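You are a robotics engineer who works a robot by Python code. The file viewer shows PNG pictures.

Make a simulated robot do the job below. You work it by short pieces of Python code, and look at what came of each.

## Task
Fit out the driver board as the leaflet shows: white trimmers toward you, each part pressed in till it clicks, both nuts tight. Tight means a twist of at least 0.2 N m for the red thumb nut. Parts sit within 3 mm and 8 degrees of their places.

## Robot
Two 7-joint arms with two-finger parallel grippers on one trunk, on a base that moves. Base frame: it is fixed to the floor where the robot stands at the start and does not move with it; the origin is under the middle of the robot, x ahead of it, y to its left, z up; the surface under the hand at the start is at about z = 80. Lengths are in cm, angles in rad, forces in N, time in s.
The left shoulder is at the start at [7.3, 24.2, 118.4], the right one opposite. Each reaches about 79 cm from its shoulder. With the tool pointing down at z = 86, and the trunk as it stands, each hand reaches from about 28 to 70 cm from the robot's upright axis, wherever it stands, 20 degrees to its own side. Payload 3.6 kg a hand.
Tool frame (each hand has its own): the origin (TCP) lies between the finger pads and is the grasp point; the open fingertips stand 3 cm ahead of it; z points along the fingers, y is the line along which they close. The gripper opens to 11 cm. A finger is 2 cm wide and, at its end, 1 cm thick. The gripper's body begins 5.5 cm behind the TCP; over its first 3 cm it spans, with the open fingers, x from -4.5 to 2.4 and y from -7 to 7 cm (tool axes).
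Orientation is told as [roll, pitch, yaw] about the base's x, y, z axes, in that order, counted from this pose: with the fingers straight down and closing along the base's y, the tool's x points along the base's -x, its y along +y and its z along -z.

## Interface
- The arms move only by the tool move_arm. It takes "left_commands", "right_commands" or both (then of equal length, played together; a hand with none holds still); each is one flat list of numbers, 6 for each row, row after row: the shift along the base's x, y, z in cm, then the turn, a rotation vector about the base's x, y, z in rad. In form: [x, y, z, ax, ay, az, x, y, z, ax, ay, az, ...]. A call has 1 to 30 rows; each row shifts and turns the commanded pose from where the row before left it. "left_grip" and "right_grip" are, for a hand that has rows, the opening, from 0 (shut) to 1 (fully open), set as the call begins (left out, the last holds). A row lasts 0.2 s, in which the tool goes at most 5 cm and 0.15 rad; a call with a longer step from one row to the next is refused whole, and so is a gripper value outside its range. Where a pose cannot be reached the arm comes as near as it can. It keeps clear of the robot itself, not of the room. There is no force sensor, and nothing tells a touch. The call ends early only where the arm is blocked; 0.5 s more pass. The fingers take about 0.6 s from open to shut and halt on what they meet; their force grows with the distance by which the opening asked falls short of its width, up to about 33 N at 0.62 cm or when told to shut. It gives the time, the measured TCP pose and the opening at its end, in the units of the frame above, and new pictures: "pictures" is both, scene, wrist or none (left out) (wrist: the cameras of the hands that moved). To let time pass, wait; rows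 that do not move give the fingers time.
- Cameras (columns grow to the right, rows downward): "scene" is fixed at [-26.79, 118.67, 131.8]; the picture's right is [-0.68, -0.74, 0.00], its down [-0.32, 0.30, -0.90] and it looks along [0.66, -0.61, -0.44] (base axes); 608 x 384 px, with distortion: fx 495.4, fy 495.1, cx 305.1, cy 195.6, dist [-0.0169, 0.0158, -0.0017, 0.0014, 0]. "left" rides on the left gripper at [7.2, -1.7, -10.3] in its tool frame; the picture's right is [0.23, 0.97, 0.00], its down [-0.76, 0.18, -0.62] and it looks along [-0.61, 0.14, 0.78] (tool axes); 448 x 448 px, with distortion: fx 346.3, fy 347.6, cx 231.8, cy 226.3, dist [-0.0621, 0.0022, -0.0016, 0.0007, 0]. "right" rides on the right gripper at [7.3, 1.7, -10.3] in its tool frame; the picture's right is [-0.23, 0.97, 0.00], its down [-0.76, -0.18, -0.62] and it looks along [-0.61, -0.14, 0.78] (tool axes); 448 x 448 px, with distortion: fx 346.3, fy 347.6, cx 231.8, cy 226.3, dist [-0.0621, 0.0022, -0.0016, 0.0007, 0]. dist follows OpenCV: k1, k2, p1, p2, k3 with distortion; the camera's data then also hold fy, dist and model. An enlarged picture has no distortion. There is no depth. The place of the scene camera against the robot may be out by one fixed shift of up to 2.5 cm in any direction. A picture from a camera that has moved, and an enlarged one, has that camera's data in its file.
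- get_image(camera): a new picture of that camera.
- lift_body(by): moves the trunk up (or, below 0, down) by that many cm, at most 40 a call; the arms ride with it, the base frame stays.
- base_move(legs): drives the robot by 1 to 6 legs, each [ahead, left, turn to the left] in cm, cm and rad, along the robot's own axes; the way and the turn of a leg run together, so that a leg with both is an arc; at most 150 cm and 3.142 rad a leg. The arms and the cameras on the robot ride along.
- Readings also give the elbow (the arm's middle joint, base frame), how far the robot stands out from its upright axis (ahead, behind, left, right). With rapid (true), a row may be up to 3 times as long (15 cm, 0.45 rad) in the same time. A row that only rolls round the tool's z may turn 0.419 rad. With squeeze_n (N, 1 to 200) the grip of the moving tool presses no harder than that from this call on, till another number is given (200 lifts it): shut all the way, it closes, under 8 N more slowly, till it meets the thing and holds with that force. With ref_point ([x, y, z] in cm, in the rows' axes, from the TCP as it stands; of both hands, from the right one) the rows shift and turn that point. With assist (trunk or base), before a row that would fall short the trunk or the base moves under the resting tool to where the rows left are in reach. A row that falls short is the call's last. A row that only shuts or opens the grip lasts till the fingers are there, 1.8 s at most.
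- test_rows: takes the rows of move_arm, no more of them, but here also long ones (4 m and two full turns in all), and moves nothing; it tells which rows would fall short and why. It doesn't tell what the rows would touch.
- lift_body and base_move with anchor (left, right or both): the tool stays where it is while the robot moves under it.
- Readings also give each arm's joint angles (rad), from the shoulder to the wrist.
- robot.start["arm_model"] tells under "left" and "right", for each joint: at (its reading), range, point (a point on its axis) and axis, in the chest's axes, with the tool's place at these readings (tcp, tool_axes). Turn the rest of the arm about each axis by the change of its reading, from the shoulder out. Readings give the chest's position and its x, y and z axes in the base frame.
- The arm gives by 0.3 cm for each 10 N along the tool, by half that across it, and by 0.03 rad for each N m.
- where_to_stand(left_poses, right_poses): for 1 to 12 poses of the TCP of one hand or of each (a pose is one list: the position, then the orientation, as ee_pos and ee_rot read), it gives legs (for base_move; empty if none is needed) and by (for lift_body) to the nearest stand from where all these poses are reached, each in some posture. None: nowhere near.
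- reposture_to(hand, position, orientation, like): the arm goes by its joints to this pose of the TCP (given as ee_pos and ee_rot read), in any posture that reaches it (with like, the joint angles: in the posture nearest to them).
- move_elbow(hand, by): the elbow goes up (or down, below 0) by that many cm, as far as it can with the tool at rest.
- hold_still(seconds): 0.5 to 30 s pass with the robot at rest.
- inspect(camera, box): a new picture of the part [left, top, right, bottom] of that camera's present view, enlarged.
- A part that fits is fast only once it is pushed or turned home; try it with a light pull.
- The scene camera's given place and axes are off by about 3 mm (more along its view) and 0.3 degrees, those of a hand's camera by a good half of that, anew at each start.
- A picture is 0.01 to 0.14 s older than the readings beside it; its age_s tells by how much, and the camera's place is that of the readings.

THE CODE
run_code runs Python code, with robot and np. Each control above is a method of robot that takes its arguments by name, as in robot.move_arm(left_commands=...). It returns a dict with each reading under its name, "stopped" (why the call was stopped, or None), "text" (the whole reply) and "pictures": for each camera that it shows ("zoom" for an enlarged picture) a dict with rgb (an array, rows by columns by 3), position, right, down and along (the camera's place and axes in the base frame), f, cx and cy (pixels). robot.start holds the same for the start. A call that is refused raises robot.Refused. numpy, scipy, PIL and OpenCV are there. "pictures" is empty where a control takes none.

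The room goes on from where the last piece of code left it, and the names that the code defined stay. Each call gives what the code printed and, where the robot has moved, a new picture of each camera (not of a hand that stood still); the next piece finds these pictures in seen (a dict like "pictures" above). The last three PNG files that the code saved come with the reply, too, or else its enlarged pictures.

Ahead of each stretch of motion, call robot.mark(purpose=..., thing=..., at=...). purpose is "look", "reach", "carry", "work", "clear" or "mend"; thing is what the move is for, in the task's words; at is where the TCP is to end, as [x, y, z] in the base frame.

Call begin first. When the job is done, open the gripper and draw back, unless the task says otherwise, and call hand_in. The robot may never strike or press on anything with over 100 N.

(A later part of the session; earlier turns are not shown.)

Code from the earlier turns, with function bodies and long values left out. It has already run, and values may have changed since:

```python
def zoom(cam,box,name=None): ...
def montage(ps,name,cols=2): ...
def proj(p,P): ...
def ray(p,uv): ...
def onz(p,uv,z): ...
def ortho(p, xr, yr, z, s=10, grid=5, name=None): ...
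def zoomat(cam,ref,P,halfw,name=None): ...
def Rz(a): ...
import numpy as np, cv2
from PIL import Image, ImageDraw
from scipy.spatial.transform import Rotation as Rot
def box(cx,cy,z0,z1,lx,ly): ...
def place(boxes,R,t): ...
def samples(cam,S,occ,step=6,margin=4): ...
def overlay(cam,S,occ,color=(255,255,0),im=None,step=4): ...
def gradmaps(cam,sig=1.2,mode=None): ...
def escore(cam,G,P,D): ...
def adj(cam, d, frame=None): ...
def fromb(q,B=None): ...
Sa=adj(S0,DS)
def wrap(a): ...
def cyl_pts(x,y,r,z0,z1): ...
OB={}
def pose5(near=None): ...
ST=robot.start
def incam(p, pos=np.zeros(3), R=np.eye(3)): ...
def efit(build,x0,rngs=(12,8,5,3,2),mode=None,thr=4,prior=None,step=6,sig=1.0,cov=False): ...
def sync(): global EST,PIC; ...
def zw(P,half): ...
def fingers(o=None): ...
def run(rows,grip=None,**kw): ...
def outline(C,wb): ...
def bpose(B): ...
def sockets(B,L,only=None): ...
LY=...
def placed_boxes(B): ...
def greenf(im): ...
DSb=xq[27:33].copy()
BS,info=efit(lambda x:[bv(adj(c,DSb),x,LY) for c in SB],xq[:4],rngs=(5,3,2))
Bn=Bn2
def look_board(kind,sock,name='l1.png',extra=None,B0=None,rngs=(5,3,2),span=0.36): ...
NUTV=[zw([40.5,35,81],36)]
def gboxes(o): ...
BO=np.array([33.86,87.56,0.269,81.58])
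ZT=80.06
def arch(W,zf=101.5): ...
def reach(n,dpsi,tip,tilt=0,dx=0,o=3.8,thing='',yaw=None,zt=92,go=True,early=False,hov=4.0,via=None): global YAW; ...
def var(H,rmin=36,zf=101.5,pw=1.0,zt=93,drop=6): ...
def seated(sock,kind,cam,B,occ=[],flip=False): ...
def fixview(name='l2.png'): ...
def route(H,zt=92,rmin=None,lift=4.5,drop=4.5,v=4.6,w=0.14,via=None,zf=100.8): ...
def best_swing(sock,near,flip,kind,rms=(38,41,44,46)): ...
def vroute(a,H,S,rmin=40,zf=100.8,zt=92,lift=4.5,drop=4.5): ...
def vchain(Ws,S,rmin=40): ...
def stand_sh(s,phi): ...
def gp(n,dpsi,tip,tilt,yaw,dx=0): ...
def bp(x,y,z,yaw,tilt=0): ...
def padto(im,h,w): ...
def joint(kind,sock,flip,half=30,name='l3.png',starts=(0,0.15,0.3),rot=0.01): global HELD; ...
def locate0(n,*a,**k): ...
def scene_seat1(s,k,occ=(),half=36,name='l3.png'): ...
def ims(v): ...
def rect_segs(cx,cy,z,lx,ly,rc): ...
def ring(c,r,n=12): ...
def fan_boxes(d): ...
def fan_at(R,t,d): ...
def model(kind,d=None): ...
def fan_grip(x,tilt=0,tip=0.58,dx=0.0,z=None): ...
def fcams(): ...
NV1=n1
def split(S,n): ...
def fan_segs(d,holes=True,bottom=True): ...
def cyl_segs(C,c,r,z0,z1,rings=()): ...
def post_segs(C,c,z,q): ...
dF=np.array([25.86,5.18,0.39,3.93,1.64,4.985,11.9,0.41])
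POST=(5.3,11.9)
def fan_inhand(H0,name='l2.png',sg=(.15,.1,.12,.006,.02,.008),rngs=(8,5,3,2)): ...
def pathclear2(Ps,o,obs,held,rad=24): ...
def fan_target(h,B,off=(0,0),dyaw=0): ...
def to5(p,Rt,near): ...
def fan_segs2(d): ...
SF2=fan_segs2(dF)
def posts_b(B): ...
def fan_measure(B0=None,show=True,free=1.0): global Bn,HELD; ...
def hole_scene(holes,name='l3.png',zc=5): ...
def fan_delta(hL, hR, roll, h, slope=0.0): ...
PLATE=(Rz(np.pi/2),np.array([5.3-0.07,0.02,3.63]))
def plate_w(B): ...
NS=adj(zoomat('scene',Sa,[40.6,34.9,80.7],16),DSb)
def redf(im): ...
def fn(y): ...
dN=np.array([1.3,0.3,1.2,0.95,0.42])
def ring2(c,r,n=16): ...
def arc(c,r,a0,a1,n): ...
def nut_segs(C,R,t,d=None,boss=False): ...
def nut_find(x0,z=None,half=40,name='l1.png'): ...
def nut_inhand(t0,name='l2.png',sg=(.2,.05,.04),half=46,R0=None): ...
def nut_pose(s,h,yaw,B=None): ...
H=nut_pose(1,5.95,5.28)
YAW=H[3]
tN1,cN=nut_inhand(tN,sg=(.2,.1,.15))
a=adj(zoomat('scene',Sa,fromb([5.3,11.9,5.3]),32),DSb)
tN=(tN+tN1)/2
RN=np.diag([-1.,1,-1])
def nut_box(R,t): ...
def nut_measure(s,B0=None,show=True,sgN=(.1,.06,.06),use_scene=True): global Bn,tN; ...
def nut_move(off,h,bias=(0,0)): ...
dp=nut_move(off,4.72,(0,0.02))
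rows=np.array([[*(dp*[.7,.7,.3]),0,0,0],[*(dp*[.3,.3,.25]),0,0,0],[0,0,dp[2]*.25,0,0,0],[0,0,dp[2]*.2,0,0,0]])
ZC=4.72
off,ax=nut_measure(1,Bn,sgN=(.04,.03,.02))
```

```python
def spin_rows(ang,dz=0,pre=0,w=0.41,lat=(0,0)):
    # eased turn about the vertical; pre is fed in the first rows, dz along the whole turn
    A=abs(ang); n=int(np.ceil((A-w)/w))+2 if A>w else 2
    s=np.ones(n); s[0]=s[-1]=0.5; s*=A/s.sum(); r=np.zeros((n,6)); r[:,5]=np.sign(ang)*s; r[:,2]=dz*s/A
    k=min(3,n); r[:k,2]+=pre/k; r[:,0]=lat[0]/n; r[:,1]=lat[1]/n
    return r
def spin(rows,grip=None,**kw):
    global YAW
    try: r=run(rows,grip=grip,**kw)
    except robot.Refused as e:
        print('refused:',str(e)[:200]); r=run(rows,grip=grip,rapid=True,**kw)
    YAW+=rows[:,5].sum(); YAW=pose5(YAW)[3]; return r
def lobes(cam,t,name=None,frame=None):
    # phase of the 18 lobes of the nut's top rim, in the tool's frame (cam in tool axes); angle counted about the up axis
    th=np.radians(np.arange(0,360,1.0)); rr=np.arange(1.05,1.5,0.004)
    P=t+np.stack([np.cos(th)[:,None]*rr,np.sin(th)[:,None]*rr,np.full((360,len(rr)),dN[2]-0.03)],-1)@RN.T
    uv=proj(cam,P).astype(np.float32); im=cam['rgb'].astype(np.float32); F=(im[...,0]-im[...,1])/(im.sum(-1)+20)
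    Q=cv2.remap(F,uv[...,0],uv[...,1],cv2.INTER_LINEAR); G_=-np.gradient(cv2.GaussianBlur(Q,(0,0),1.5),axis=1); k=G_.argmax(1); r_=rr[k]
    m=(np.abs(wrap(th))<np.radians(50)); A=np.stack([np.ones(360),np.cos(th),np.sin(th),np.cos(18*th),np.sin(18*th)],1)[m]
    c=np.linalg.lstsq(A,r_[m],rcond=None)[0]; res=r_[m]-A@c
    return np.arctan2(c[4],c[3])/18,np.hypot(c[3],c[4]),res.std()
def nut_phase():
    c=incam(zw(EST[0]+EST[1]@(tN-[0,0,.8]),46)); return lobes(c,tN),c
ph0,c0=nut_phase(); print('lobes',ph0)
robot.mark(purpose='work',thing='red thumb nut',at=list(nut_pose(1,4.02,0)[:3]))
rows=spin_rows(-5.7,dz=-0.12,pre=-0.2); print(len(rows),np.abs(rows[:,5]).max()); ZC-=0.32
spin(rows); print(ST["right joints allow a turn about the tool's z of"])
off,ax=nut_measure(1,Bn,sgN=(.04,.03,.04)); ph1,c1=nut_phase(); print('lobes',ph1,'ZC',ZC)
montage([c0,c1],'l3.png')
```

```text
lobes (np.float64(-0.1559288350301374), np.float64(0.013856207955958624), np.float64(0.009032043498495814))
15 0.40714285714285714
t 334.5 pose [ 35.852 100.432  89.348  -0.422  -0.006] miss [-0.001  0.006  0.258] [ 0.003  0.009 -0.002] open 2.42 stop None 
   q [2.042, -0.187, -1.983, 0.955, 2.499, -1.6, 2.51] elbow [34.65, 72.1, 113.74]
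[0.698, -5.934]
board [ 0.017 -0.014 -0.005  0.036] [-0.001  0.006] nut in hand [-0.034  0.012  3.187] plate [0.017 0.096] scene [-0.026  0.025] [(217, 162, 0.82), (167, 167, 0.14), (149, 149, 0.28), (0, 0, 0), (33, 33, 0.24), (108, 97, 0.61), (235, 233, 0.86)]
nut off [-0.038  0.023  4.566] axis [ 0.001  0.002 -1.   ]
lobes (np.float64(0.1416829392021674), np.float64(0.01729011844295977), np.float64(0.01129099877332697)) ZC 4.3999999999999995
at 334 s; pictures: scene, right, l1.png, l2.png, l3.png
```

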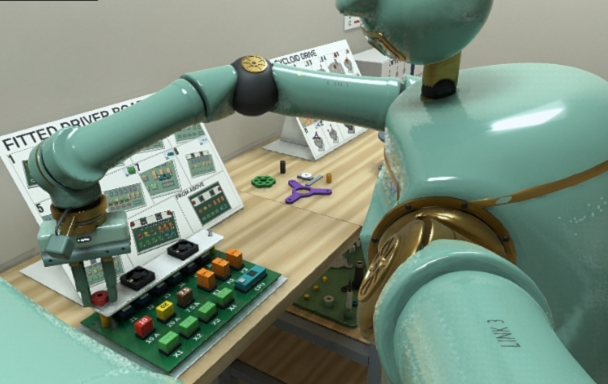

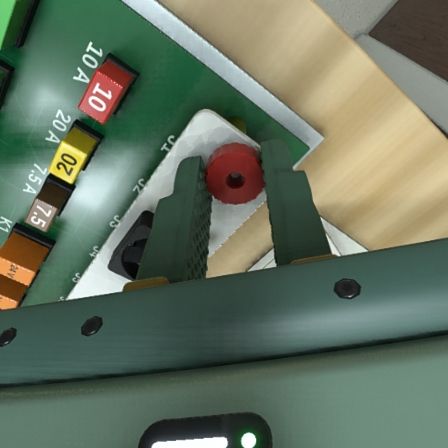

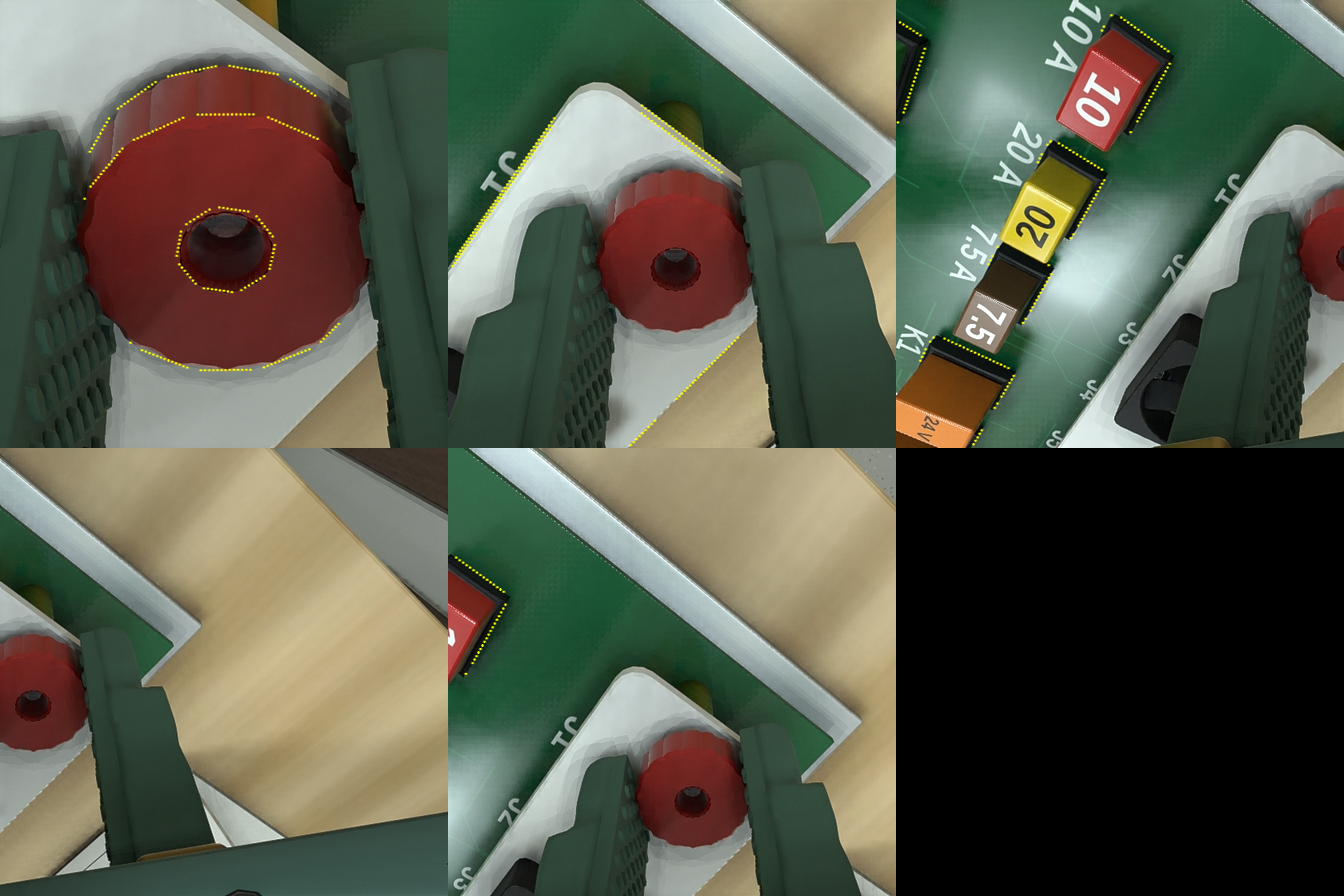

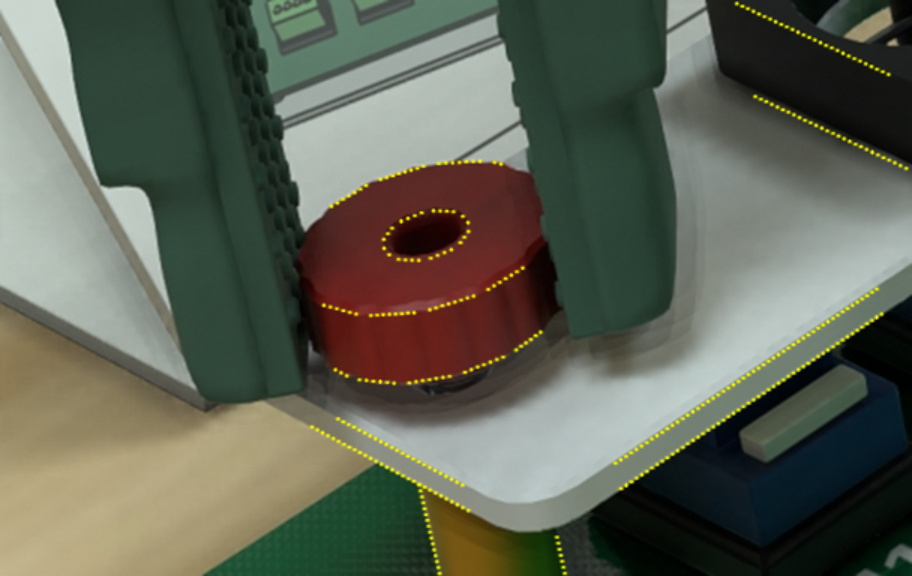

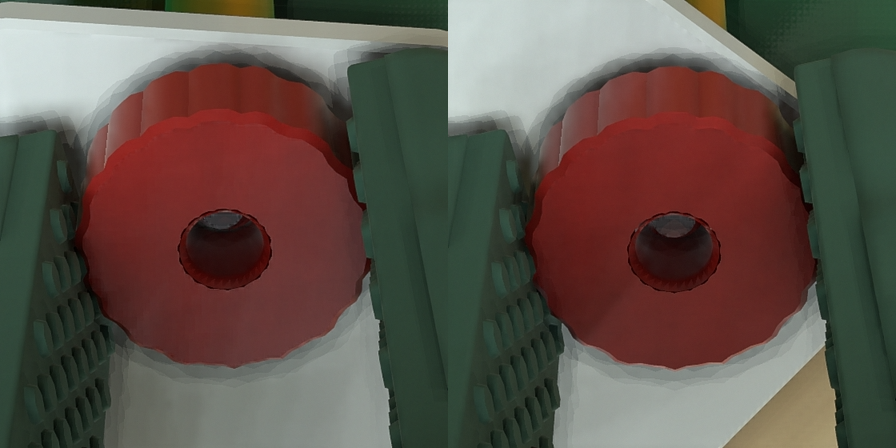

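```python
def nut_height(s,h0,name=None):
    sc=adj(zoomat('scene',Sa,fromb([5.3,s*11.9,5.0]),32),DSb); Rs,ts=bpose(BS); sh=BS[[0,1,3]]-BO[[0,1,3]]
    fs=[(R,c+sh,h+.15) for R,c,h in fingers()]+place(gboxes(ST['right_opening'])[4:7],EST[1],EST[0]+sh)
    fn=lambda y:[(sc,nut_segs(sc['position'],np.eye(3),ts+Rs@[POST[0]+y[1],s*POST[1]+y[2],y[0]]),fs)]
    y,info=efit(fn,[h0,0,0],rngs=(8,5,3,2),step=3,prior=lambda y:y[1:]/0.01,sig=2)
    if name: Image.fromarray(overlay(*fn(y)[0])).save(name)
    return y[0],info
print('h',nut_height(1,4.56))
def back(ang,dz,lat=(0,0),o=3.4):
    rows=np.vstack([[0,0,max(dz,0),0,0,0],spin_rows(ang,dz=min(dz,0),lat=lat)]); return spin(rows,grip=o)
def fwd(ang,dz,**kw):
    rows=np.vstack([np.zeros(6),spin_rows(-ang,dz=dz)]); return spin(rows,grip=0,**kw)
back(5.7,0.17+0.12); 
hN,info=nut_height(1,4.56); print('after release h',hN,info)
tN=np.array([0,0,3.33]); off,ax=nut_measure(1,Bn,sgN=(.15,.15,.15),show=True)
Rb,tb=bpose(Bn); print('tcp over stud',Rb.T@(EST[0]-tb)-[5.3,11.9,0])
```

```text
h (np.float64(4.511816063529698), [(145, 127, 0.63)])
t 338.1 pose [ 35.93  100.394  89.604  -0.999  -0.   ] miss [ 0.078 -0.038 -0.033] [-0.005 -0.003  0.007] open 3.44 stop None 
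   q [1.574, -0.206, -1.072, 0.956, 1.909, -2.347, -2.82] elbow [33.54, 72.27, 102.2]
after release h 4.514057688976047 [(144, 123, 0.62)]
board [ 0.055 -0.107  0.005  0.118] [ 0.001 -0.003] nut in hand [-0.022 -0.073  3.431] plate [-0.01   0.095] scene [-0.002  0.021] [(324, 147, 0.86), (140, 139, 0.3), (137, 137, 0.4), (0, 0, 0), (40, 40, 0.43), (104, 87, 0.79), (254, 250, 0.89)]
nut off [ 0.09  -0.031  4.458] axis [-0.005 -0.    -1.   ]
tcp over stud [0.17  0.012 7.889]
at 338 s; pictures: scene, right, l1.png, l2.png
```

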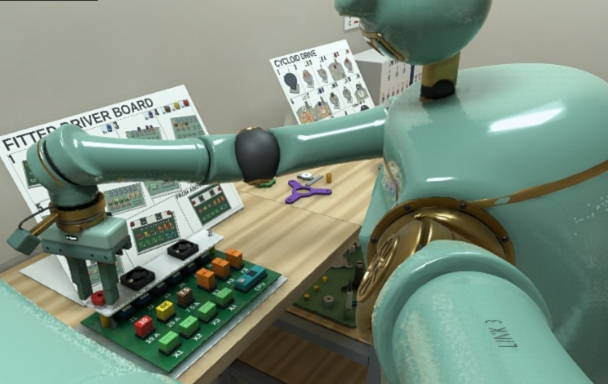

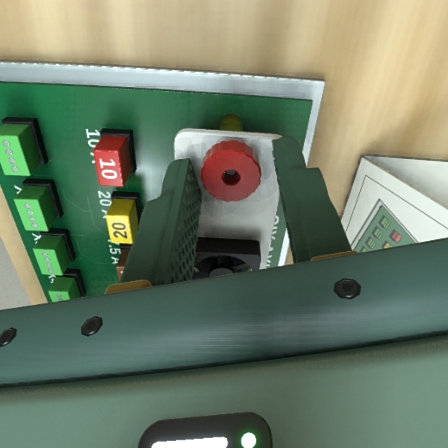

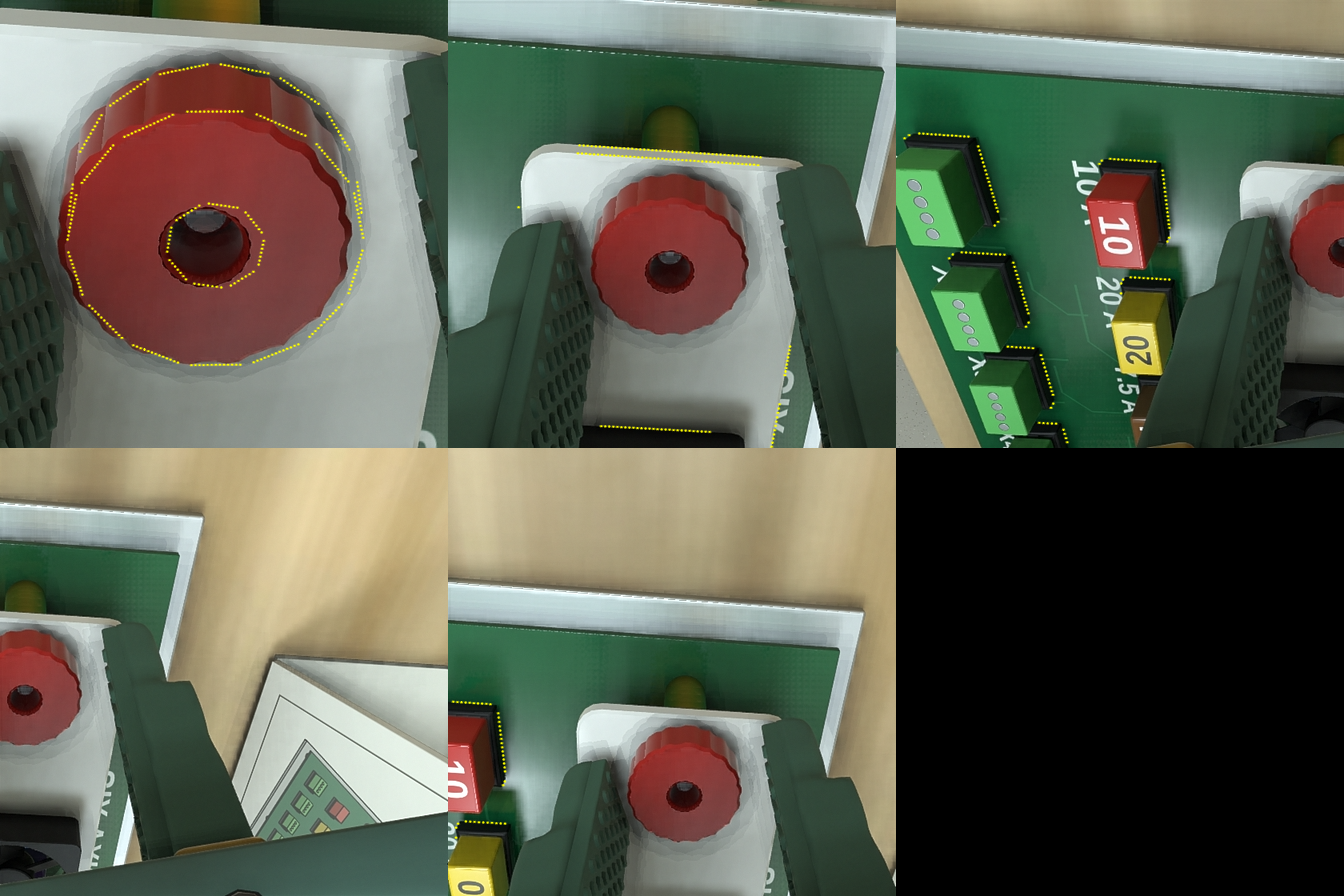

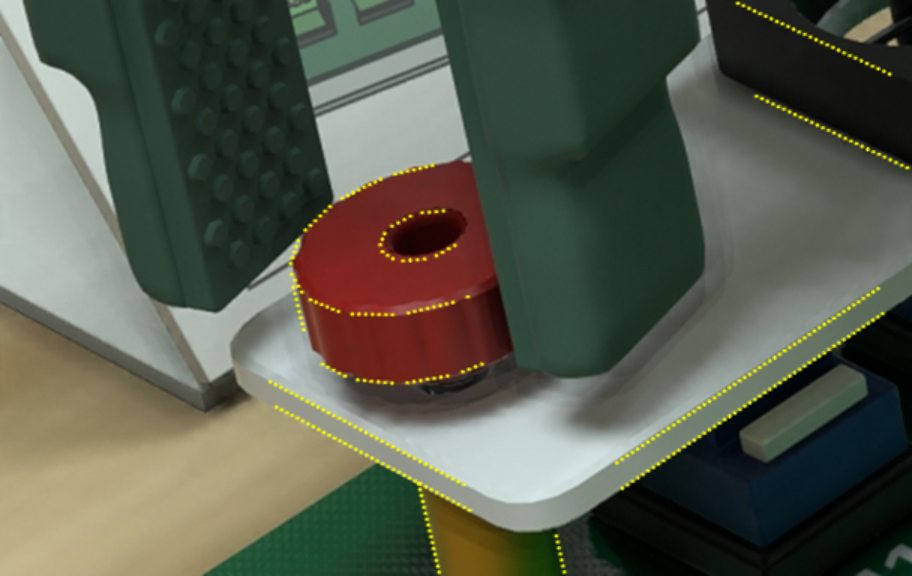

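```python
def fwd(ang,dz,lat=(0,0),dz0=0,**kw):
    rows=np.vstack([[lat[0],lat[1],dz0,0,0,0],spin_rows(-ang,dz=dz)]); return spin(rows,grip=0,**kw)
Rb,tb=bpose(Bn); l=Rb@[-0.09,0,0]
fwd(5.9,-0.1,lat=l[:2],dz0=-0.03); print(ST["right joints allow a turn about the tool's z of"])
h2,info=nut_height(1,4.42,'l3.png'); print('h',h2,info)
tN,cN=nut_inhand(np.array([0,0,3.35]),sg=(.15,.05,.15)); print(nut_phase()[0])
```

```text
t 342.1 pose [ 35.792 100.409  89.477  -0.624  -0.001] miss [-0.052  0.039  0.002] [ 0.     0.001 -0.008] open 2.44 stop None 
   q [2.066, -0.192, -2.009, 0.963, 2.524, -1.588, 2.705] elbow [34.13, 71.88, 114.19]
[0.524, -6.109]
h 4.417156107762124 [(127, 109, 0.62)]
nut in hand [-0.053 -0.005  3.476] [(302, 280, 1.29)]
(np.float64(-0.07784388164025241), np.float64(0.016311429683303517), np.float64(0.009082504737254991))
at 342 s; pictures: scene, right, l3.png, l2.png
```

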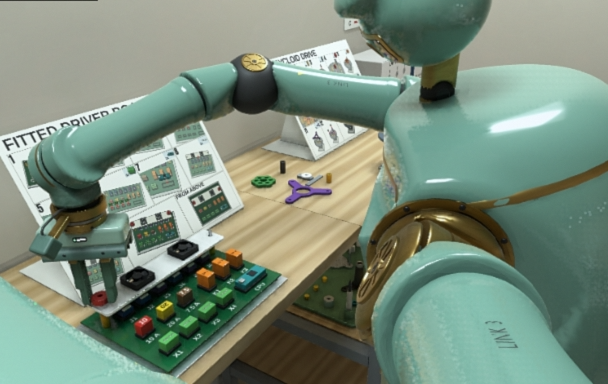

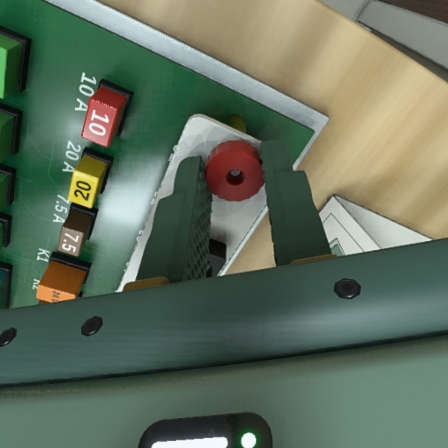

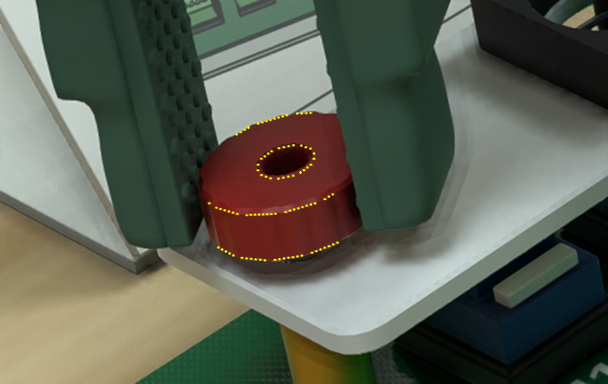

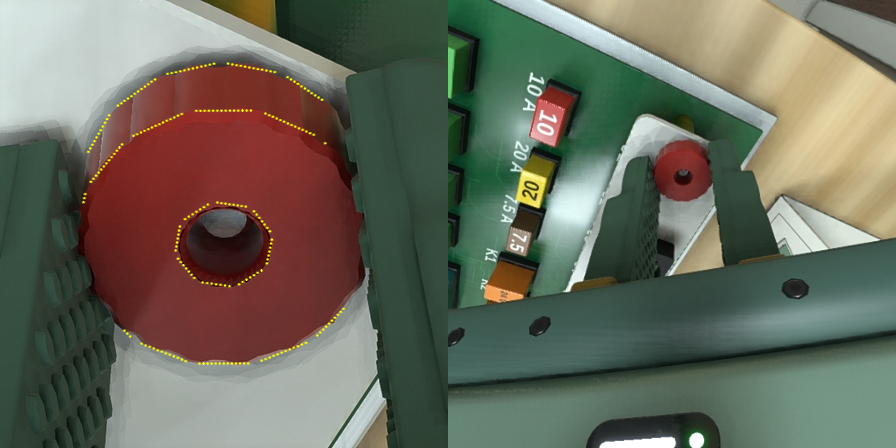

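```python
hN=h2
for i in range(2):
    back(6.0 if i else 5.95,-0.02 if i==0 else 0.0)
    fwd(6.0,-0.096); h_,info=nut_height(1,hN-0.095,'l3.png'); tN,cN=nut_inhand(np.array([0,0,3.4]),sg=(.15,.05,.15))
    print('stroke',i,'h',round(h_,3),'ran',round(hN-h_,3),info,ST["right joints allow a turn about the tool's z of"]); 
    if hN-h_<0.08: hN=h_; break
    hN=h_
```

```text
t 346.4 pose [ 35.8   100.534  89.411  -0.954  -0.   ] miss [ 0.008  0.126 -0.046] [-0.001 -0.     0.003] open 3.46 stop None 
   q [1.566, -0.209, -1.061, 0.956, 1.901, -2.354, -2.862] elbow [34.06, 72.55, 101.93]
t 350.6 pose [ 35.773 100.388  89.354  -0.672   0.002] miss [-0.027 -0.146  0.039] [-0.    -0.002 -0.001] open 2.47 stop None 
   q [2.061, -0.195, -2.018, 0.958, 2.524, -1.58, 2.747] elbow [34.38, 72.01, 114.06]
nut in hand [-0.045 -0.004  3.374] [(309, 281, 1.41)]
stroke 0 h 4.32 ran 0.097 [(126, 106, 0.67)] [0.349, -6.109]
t 354.9 pose [ 35.882 100.346  89.268  -0.954  -0.002] miss [ 0.108 -0.042 -0.086] [0.005 0.    0.001] open 3.37 stop None 
   q [1.559, -0.204, -1.065, 0.969, 1.892, -2.347, -2.864] elbow [33.99, 71.99, 101.72]
t 359.2 pose [ 35.847 100.418  89.147  -0.675  -0.005] miss [-0.035  0.072 -0.026] [-0.     0.003 -0.004] open 2.44 stop None 
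   q [2.049, -0.19, -2.007, 0.958, 2.51, -1.578, 2.749] elbow [34.26, 72.08, 113.87]
nut in hand [-0.029  0.002  3.297] [(304, 279, 1.17)]
stroke 1 h 4.226 ran 0.094 [(125, 103, 0.65)] [0.349, -6.109]
at 359 s; pictures: scene, right, l3.png, l2.png
```

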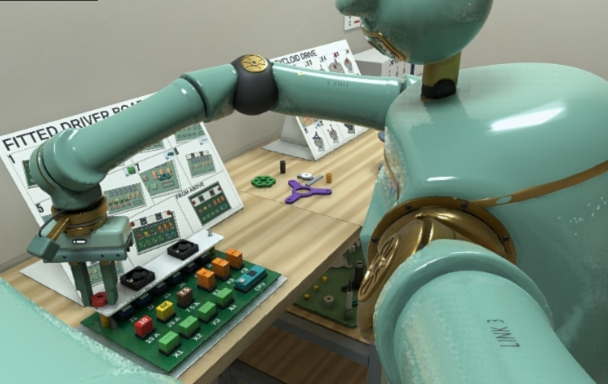

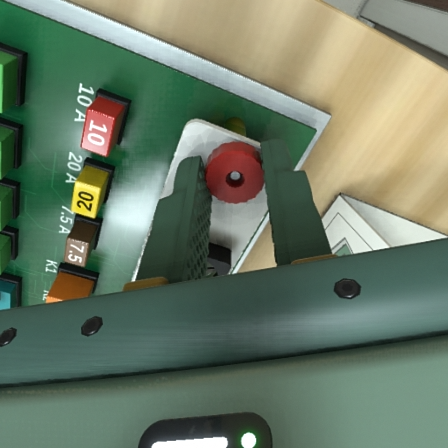

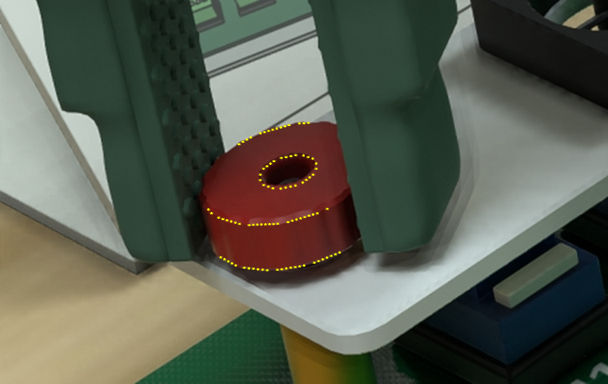

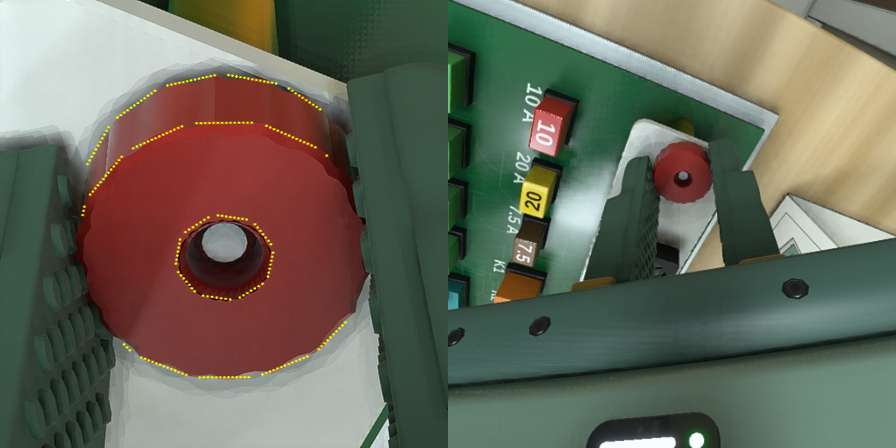

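```python
def state(hexp,name='l3.png'):
    global tN
    h_,info=nut_height(SIDE,hexp,name); tN,cN=nut_inhand(np.array([0,0,3.35]),sg=(.15,.05,.15),name=None); ph=lobes(cN,tN)
    print('  h',round(h_,3),info,'lobe phase',np.round(ph,3),'open',ST['right_opening'],ST["right joints allow a turn about the tool's z of"]); return h_,ph[0],cN
SIDE=1
back(6.0,0.05); s0=state(hN)
fwd(6.0,-0.096); s1=state(hN-0.095); print('ran',hN-s1[0]); hN=s1[0]
montage([s0[2],s1[2]],'l2.png')
```

```text
t 363.5 pose [ 35.838 100.515  89.161  -0.953  -0.003] miss [-0.009  0.096 -0.035] [-0.    -0.003  0.005] open 3.35 stop None 
   q [1.559, -0.211, -1.058, 0.962, 1.887, -2.351, -2.866] elbow [33.73, 72.09, 101.5]
nut in hand [-0.095 -0.078  3.294] [(433, 404, 1.22)]
  h 4.226 [(143, 120, 0.5)] lobe phase [0.111 0.015 0.01 ] open 3.35 [6.283, -0.175]
t 367.6 pose [ 35.791 100.421  88.967  -0.669   0.001] miss [-0.047 -0.094 -0.098] [-0.004 -0.003  0.001] open 2.5 stop None 
   q [2.044, -0.185, -1.983, 0.967, 2.487, -1.597, 2.768] elbow [34.33, 72.15, 113.35]
nut in hand [-0.037  0.008  3.22 ] [(315, 284, 1.3)]
  h 4.199 [(128, 108, 0.99)] lobe phase [0.053 0.017 0.009] open 2.5 [0.349, -6.109]
ran 0.027390472492100137
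at 368 s; pictures: scene, l3.png, l2.png
```

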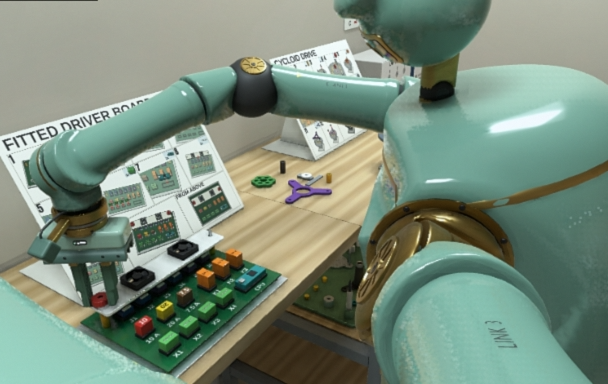

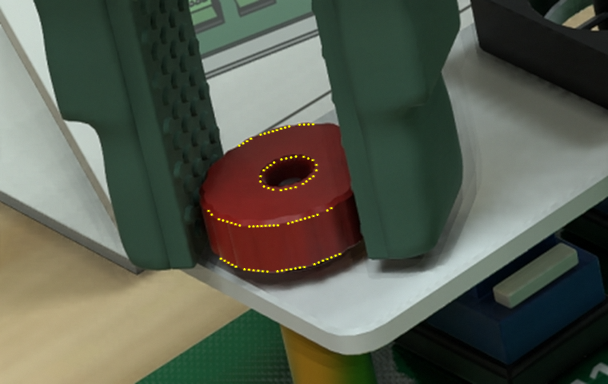

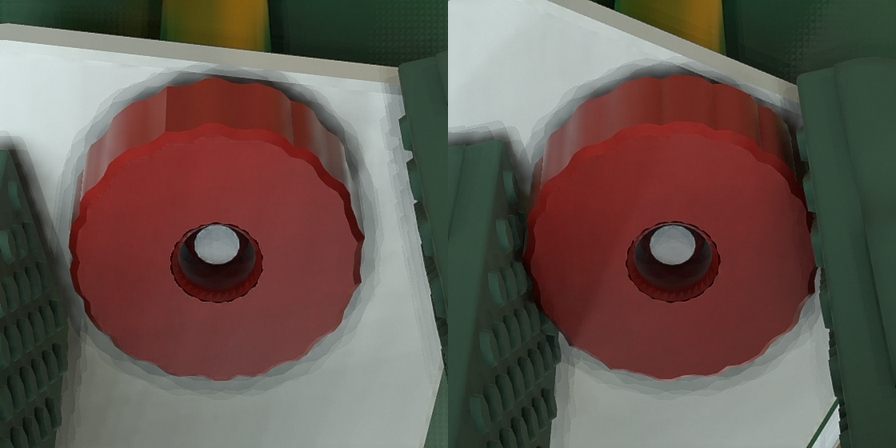

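```python
def avgzoom(P,half,n=6):
    ps=[adj(zoomat('scene',Sa,P,half),DSb) for _ in range(n)]; p=dict(ps[0]); p['rgb']=np.mean([q['rgb'].astype(float) for q in ps],0); return p
def bright(im,g=0.55): return np.uint8(255*(np.clip(im/255.,0,1))**g)
p=avgzoom(fromb([5.3,11.9,4.4]),20)
im=cv2.resize(bright(p['rgb']),None,fx=2,fy=2,interpolation=cv2.INTER_CUBIC); Image.fromarray(im).save('l1.png')
Rs,ts=bpose(BS); c=ts+Rs@[5.3,11.9,0]; a=np.arctan2(*(p['position']-c)[[1,0]])
q=dict(p); q['rgb']=bright(p['rgb'])
S=np.vstack([arc([c[0],c[1],BS[3]+4.01],r_,a-1.4,a+1.4,8) for r_ in (0.8,0.95,1.1)])
Image.fromarray(cv2.resize(overlay(q,S,[]),None,fx=2,fy=2,interpolation=cv2.INTER_CUBIC)).save('l2.png')
L_=[bright(NS['rgb'].astype(float)),padto(bright(NV1['rgb'].astype(float)),448,608)[:384]]+[cv2.resize(bright(v['rgb'].astype(float)),(608,384)) if v['rgb'].shape[0]==384 else padto(bright(v['rgb'].astype(float)),448,608)[32:416] for v in NUTV]
montage(L_,'l3.png',2)
```

```text
at 368 s; pictures: l1.png, l2.png, l3.png
```

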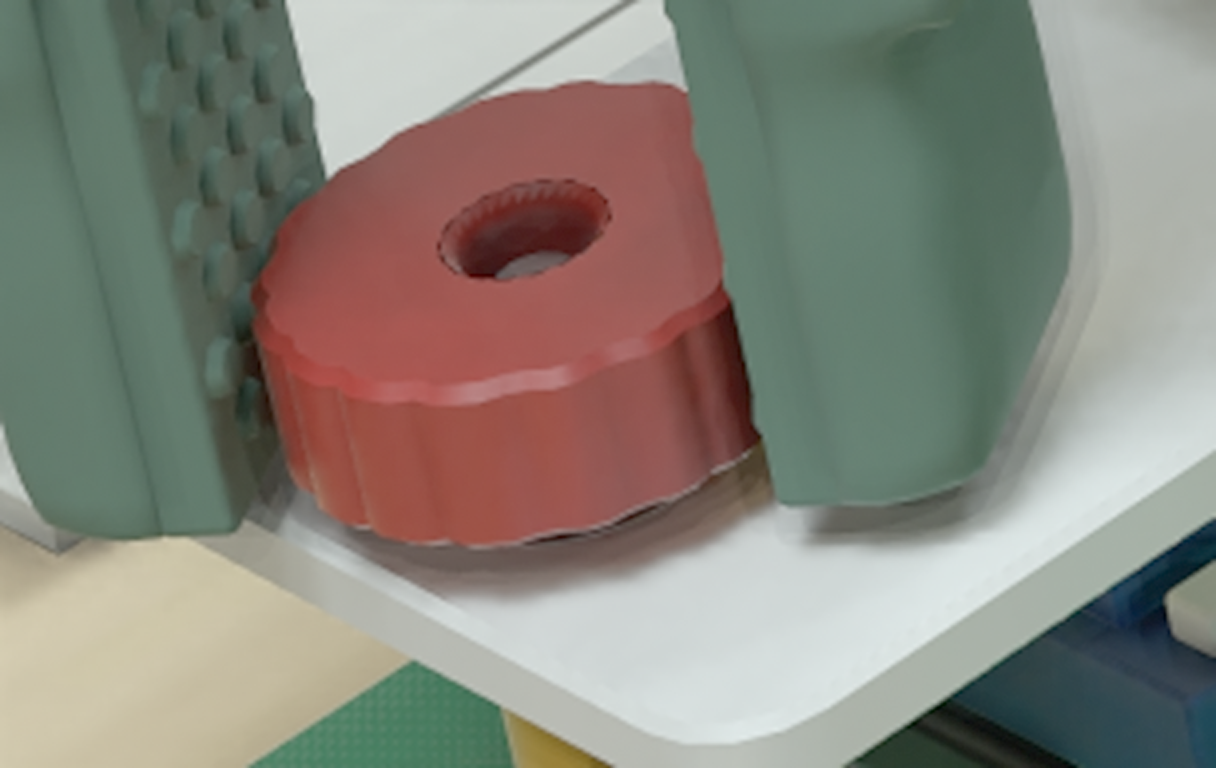

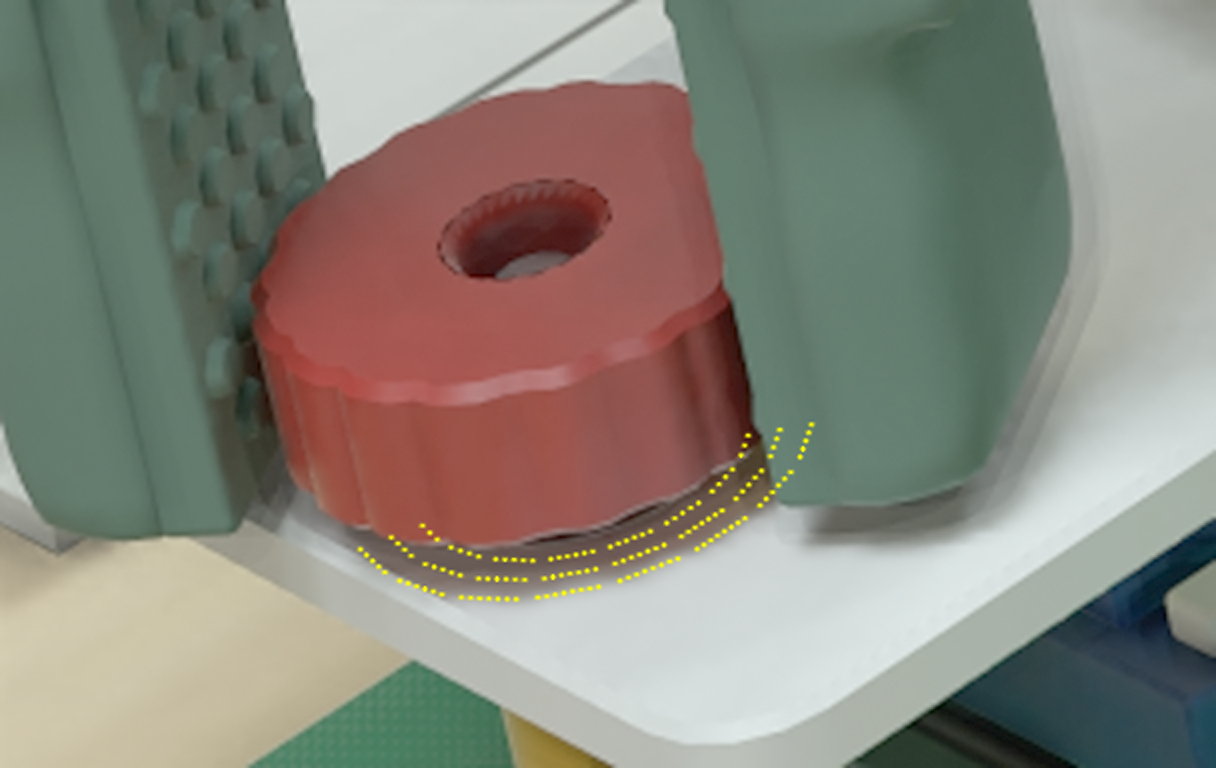

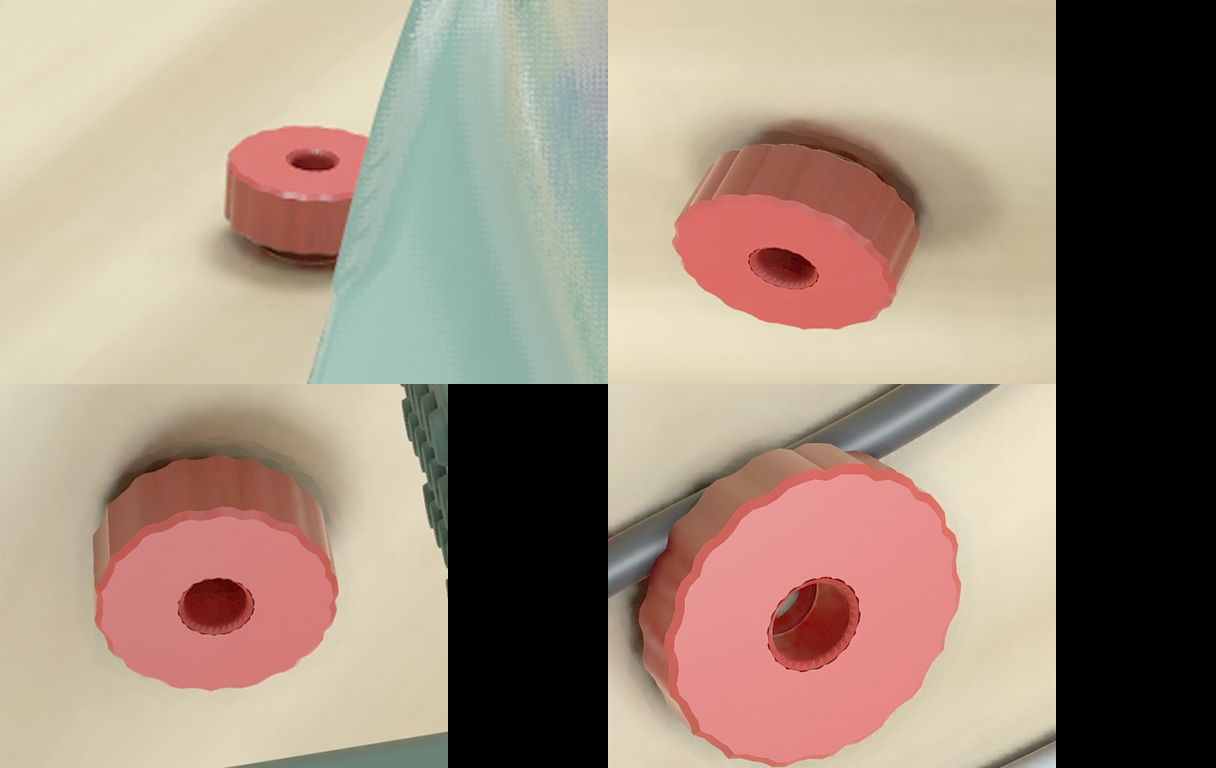

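```python
def yaw_seen():
    B,_=look_board(None,(3.0,SIDE*11.0),name='l1.png',extra=[(R,c,h+.08) for R,c,h in place(fan_boxes(dF),*plate_w(BO))]); return pose5(YAW)[3]-(B[2]-BO[2])
y0=yaw_seen(); sA=state(4.2)
spin(np.array([[0,0,0,0,0,-0.05]]*3))
y1=yaw_seen(); sB=state(4.2); print('hand turned',y1-y0,'knurl against hand',sB[1]-sA[1])
montage([sA[2],sB[2]],'l2.png')
```

```text
board d [-0.084 -0.025 -0.005  0.03 ] [0. 0.] sd [0.016 0.026 0.002 0.039] [(27, 27, 0.88), (100, 100, 0.11), (0, 0, 0)]
nut in hand [-0.038  0.009  3.22 ] [(315, 284, 1.29)]
  h 4.2 [(128, 108, 0.98)] lobe phase [0.054 0.017 0.009] open 2.5 [0.349, -6.109]
t 368.5 pose [ 35.82  100.437  88.911  -0.817   0.003] miss [ 0.029  0.016 -0.057] [-0.005  0.003  0.002] open 2.46 stop None 
   q [2.066, -0.201, -2.035, 0.956, 2.539, -1.569, 2.883] elbow [34.05, 72.19, 113.98]
board d [-0.042 -0.015 -0.005 -0.013] [-0. -0.] sd [0.017 0.027 0.002 0.042] [(43, 43, 0.26), (88, 87, 0.2), (0, 0, 0)]
nut in hand [-0.044  0.011  3.228] [(310, 267, 1.17)]
  h 4.192 [(103, 77, 0.67)] lobe phase [-0.16   0.017  0.008] open 2.46 [0.175, -6.283]
hand turned -0.1483058608649913 knurl against hand -0.2141531400438429
at 369 s; pictures: scene, right, l1.png, l3.png, l2.png
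```

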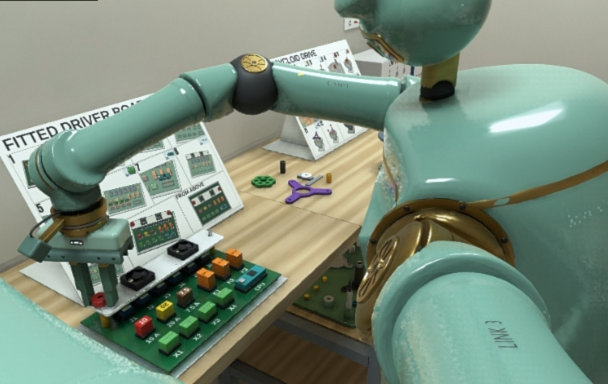

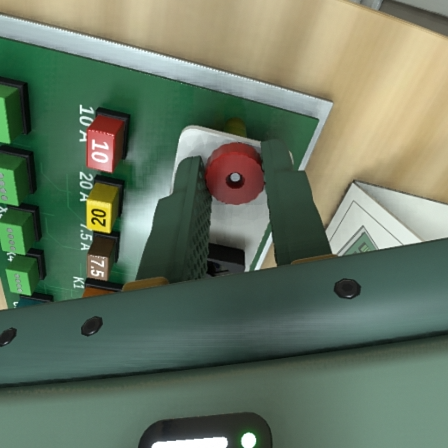

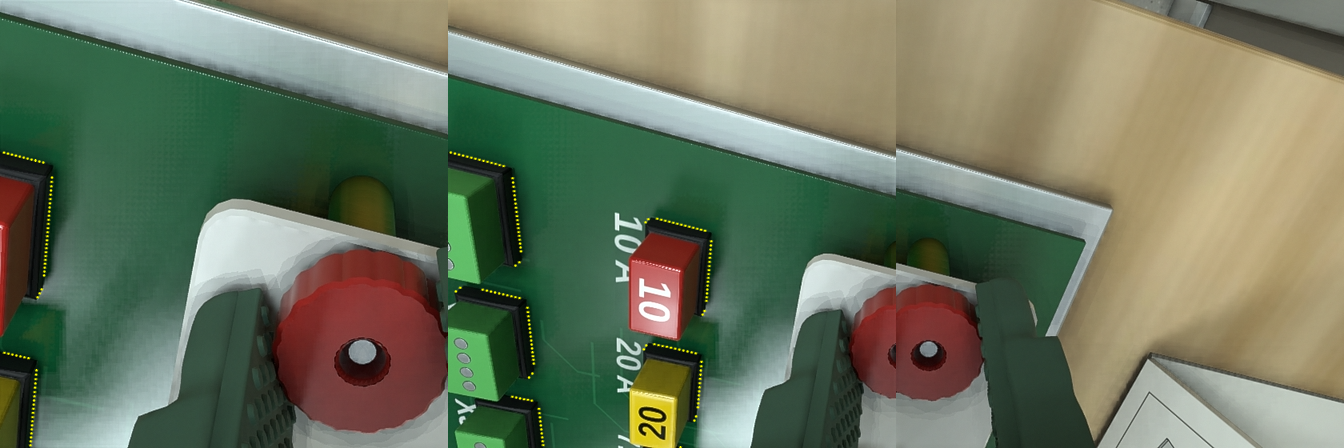

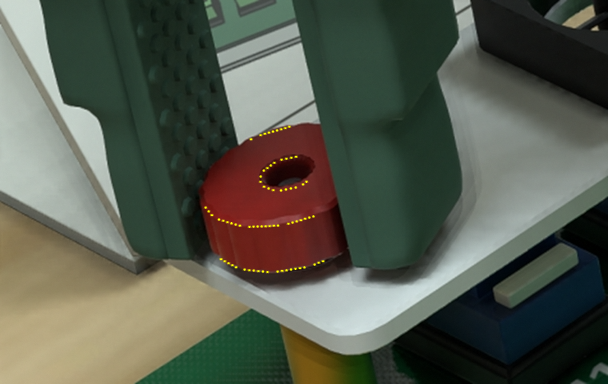

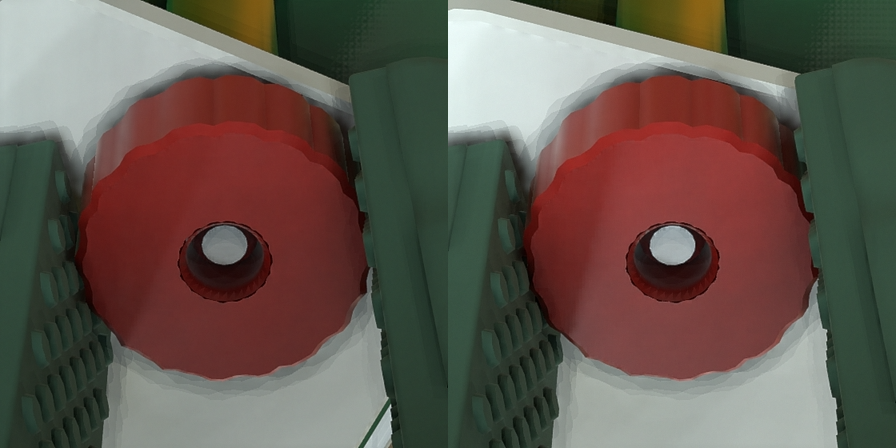

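```python
BOXES=([0,0,200,200],[120,0,320,200],[248,0,448,200],[0,100,190,290],[270,90,448,268])
def snap(): return [incam(zoom('right',list(b))) for b in BOXES]
def motion(A,Bs,pose,zplane):
    # the tool's small motion between two sets of pictures (tool axes cameras), from features on the board and bench
    p,R=pose; X=[];U=[];CI=[]
    for i,(a,b) in enumerate(zip(A,Bs)):
        ga,gb=[cv2.GaussianBlur(cv2.cvtColor(v['rgb'],cv2.COLOR_RGB2GRAY),(0,0),1.0) for v in (a,b)]
        f=cv2.goodFeaturesToTrack(ga,150,0.03,8,blockSize=7)
        if f is None: continue
        g,st,er=cv2.calcOpticalFlowPyrLK(ga,gb,f,None,winSize=(21,21),maxLevel=2); w=incam(a,p,R) if False else a
        for u,v,s in zip(f[:,0],g[:,0],st[:,0]):
            if not s: continue
            d=R@ray(a,u.astype(float)); C=p+R@a['position']; k=(zplane-C[2])/d[2]; Q=R.T@(C+k*d-p)
            ut=proj(a,np.array([[0,0,3.]]))[0]
            if k<0 or np.hypot(*(R.T@(C+d*((p[2]-2.5-C[2])/d[2])-p))[:2]*[0.45,1])<3.6: continue
            X.append(Q);U.append(v);CI.append(i)
    X,U,CI=np.array(X),np.array(U),np.array(CI)
    def res(x):
        Q=(X-x[:3])@Rot.from_rotvec(x[3:]).as_matrix(); return np.concatenate([(proj(Bs[i],Q[CI==i])-U[CI==i]).ravel() for i in range(len(A)) if (CI==i).any()])
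    from scipy.optimize import least_squares
    s=least_squares(res,np.zeros(6),loss='cauchy',f_scale=0.3); r_=np.abs(s.fun)
    print('features',len(X),'median residual',np.median(r_).round(3),'shift',R@s.x[:3],'turn',np.round(R@s.x[3:],4).tolist()); return R@s.x[3:]
sync(); A_=snap(); P_=(EST[0].copy(),EST[1].copy()); q0=np.array(ST['right_joint angles'])
p=pose5(); robot.mark(purpose='clear',thing='red thumb nut',at=[p[0],p[1],p[2]+5])
run(np.zeros(6),grip=3.8); B_=snap(); print(np.array(ST['right_joint angles'])-q0)
w=motion(A_,B_,P_,BO[3]+0.8); print('spring-back torque N m',-w[2]/0.03)
sC=state(4.2); print('knurl against hand',sC[1]-sB[1])
```

```text
t 369.1 pose [ 35.833 100.396  89.05   -0.82    0.   ] miss [ 0.013 -0.041  0.14 ] [ 0.008 -0.004 -0.003] open 3.87 stop None 
   q [2.07, -0.197, -2.035, 0.967, 2.531, -1.559, 2.887] elbow [34.43, 72.13, 114.01]
[ 0.004  0.004  0.     0.011 -0.008  0.01   0.004]
features 206 median residual 0.423 shift [0.02  0.04  0.045] turn [0.0061, -0.0051, -0.009]
spring-back torque N m 0.2987830341737561
nut in hand [-0.052 -0.054  3.264] [(434, 393, 1.31)]
  h 4.202 [(183, 159, 0.71)] lobe phase [-0.145  0.018  0.007] open 3.87 [0.175, -6.283]
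knurl against hand 0.015456450571732117
at 369 s; pictures: scene, right, l3.png
```

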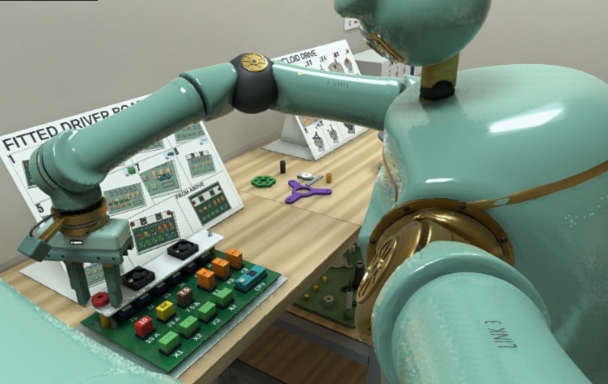

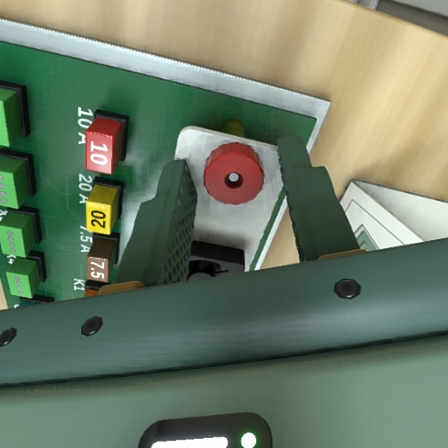

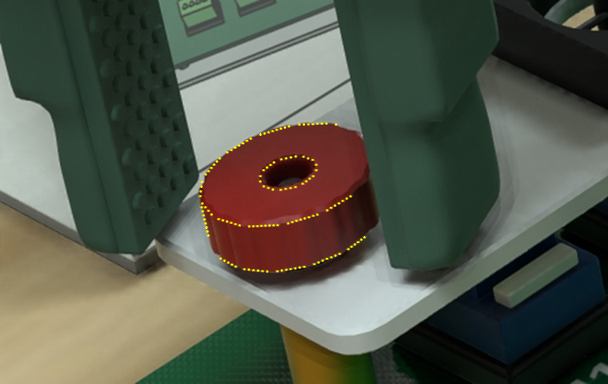

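```python
dN=np.array([1.3,0.45,1.35,0.8,0.42])   # foot to top, from the seated nut
OB['nutL']=cyl_pts(*fromb([5.3,11.9,0])[:2],1.3,BO[3]+4.0,BO[3]+5.4)
for i,v in enumerate(NUTV):
    print(i,v['position'],onz(v,np.array([224,224.]),ZT+1))
v=NUTV[1]; im=ortho(v,(47,57),(-41,-31),ZT+0.2,s=50,grid=2,name='l1.png')
c=onz(v,np.array([205,238.+0]),ZT+1.35); print(c)
def fn(y): return [(v,nut_segs(v['position'],np.eye(3),np.array([y[0],y[1],ZT])),[])]
y,info=efit(fn,[52.15,-35.75],rngs=(20,14,9,6,4,3),step=3); print(y,info); Image.fromarray(overlay(*fn(y)[0])).save('l2.png')
```

```text
0 [29.847 45.575 98.357] [40.469 35.04  81.06 ]
1 [ 45.429 -40.873  98.516] [ 52.112 -35.707  81.06 ]
[ 52.035 -35.981  81.41 ]
[ 52.287 -35.842] [(466, 149, 1.05)]
at 369 s; pictures: l1.png, l2.png
```

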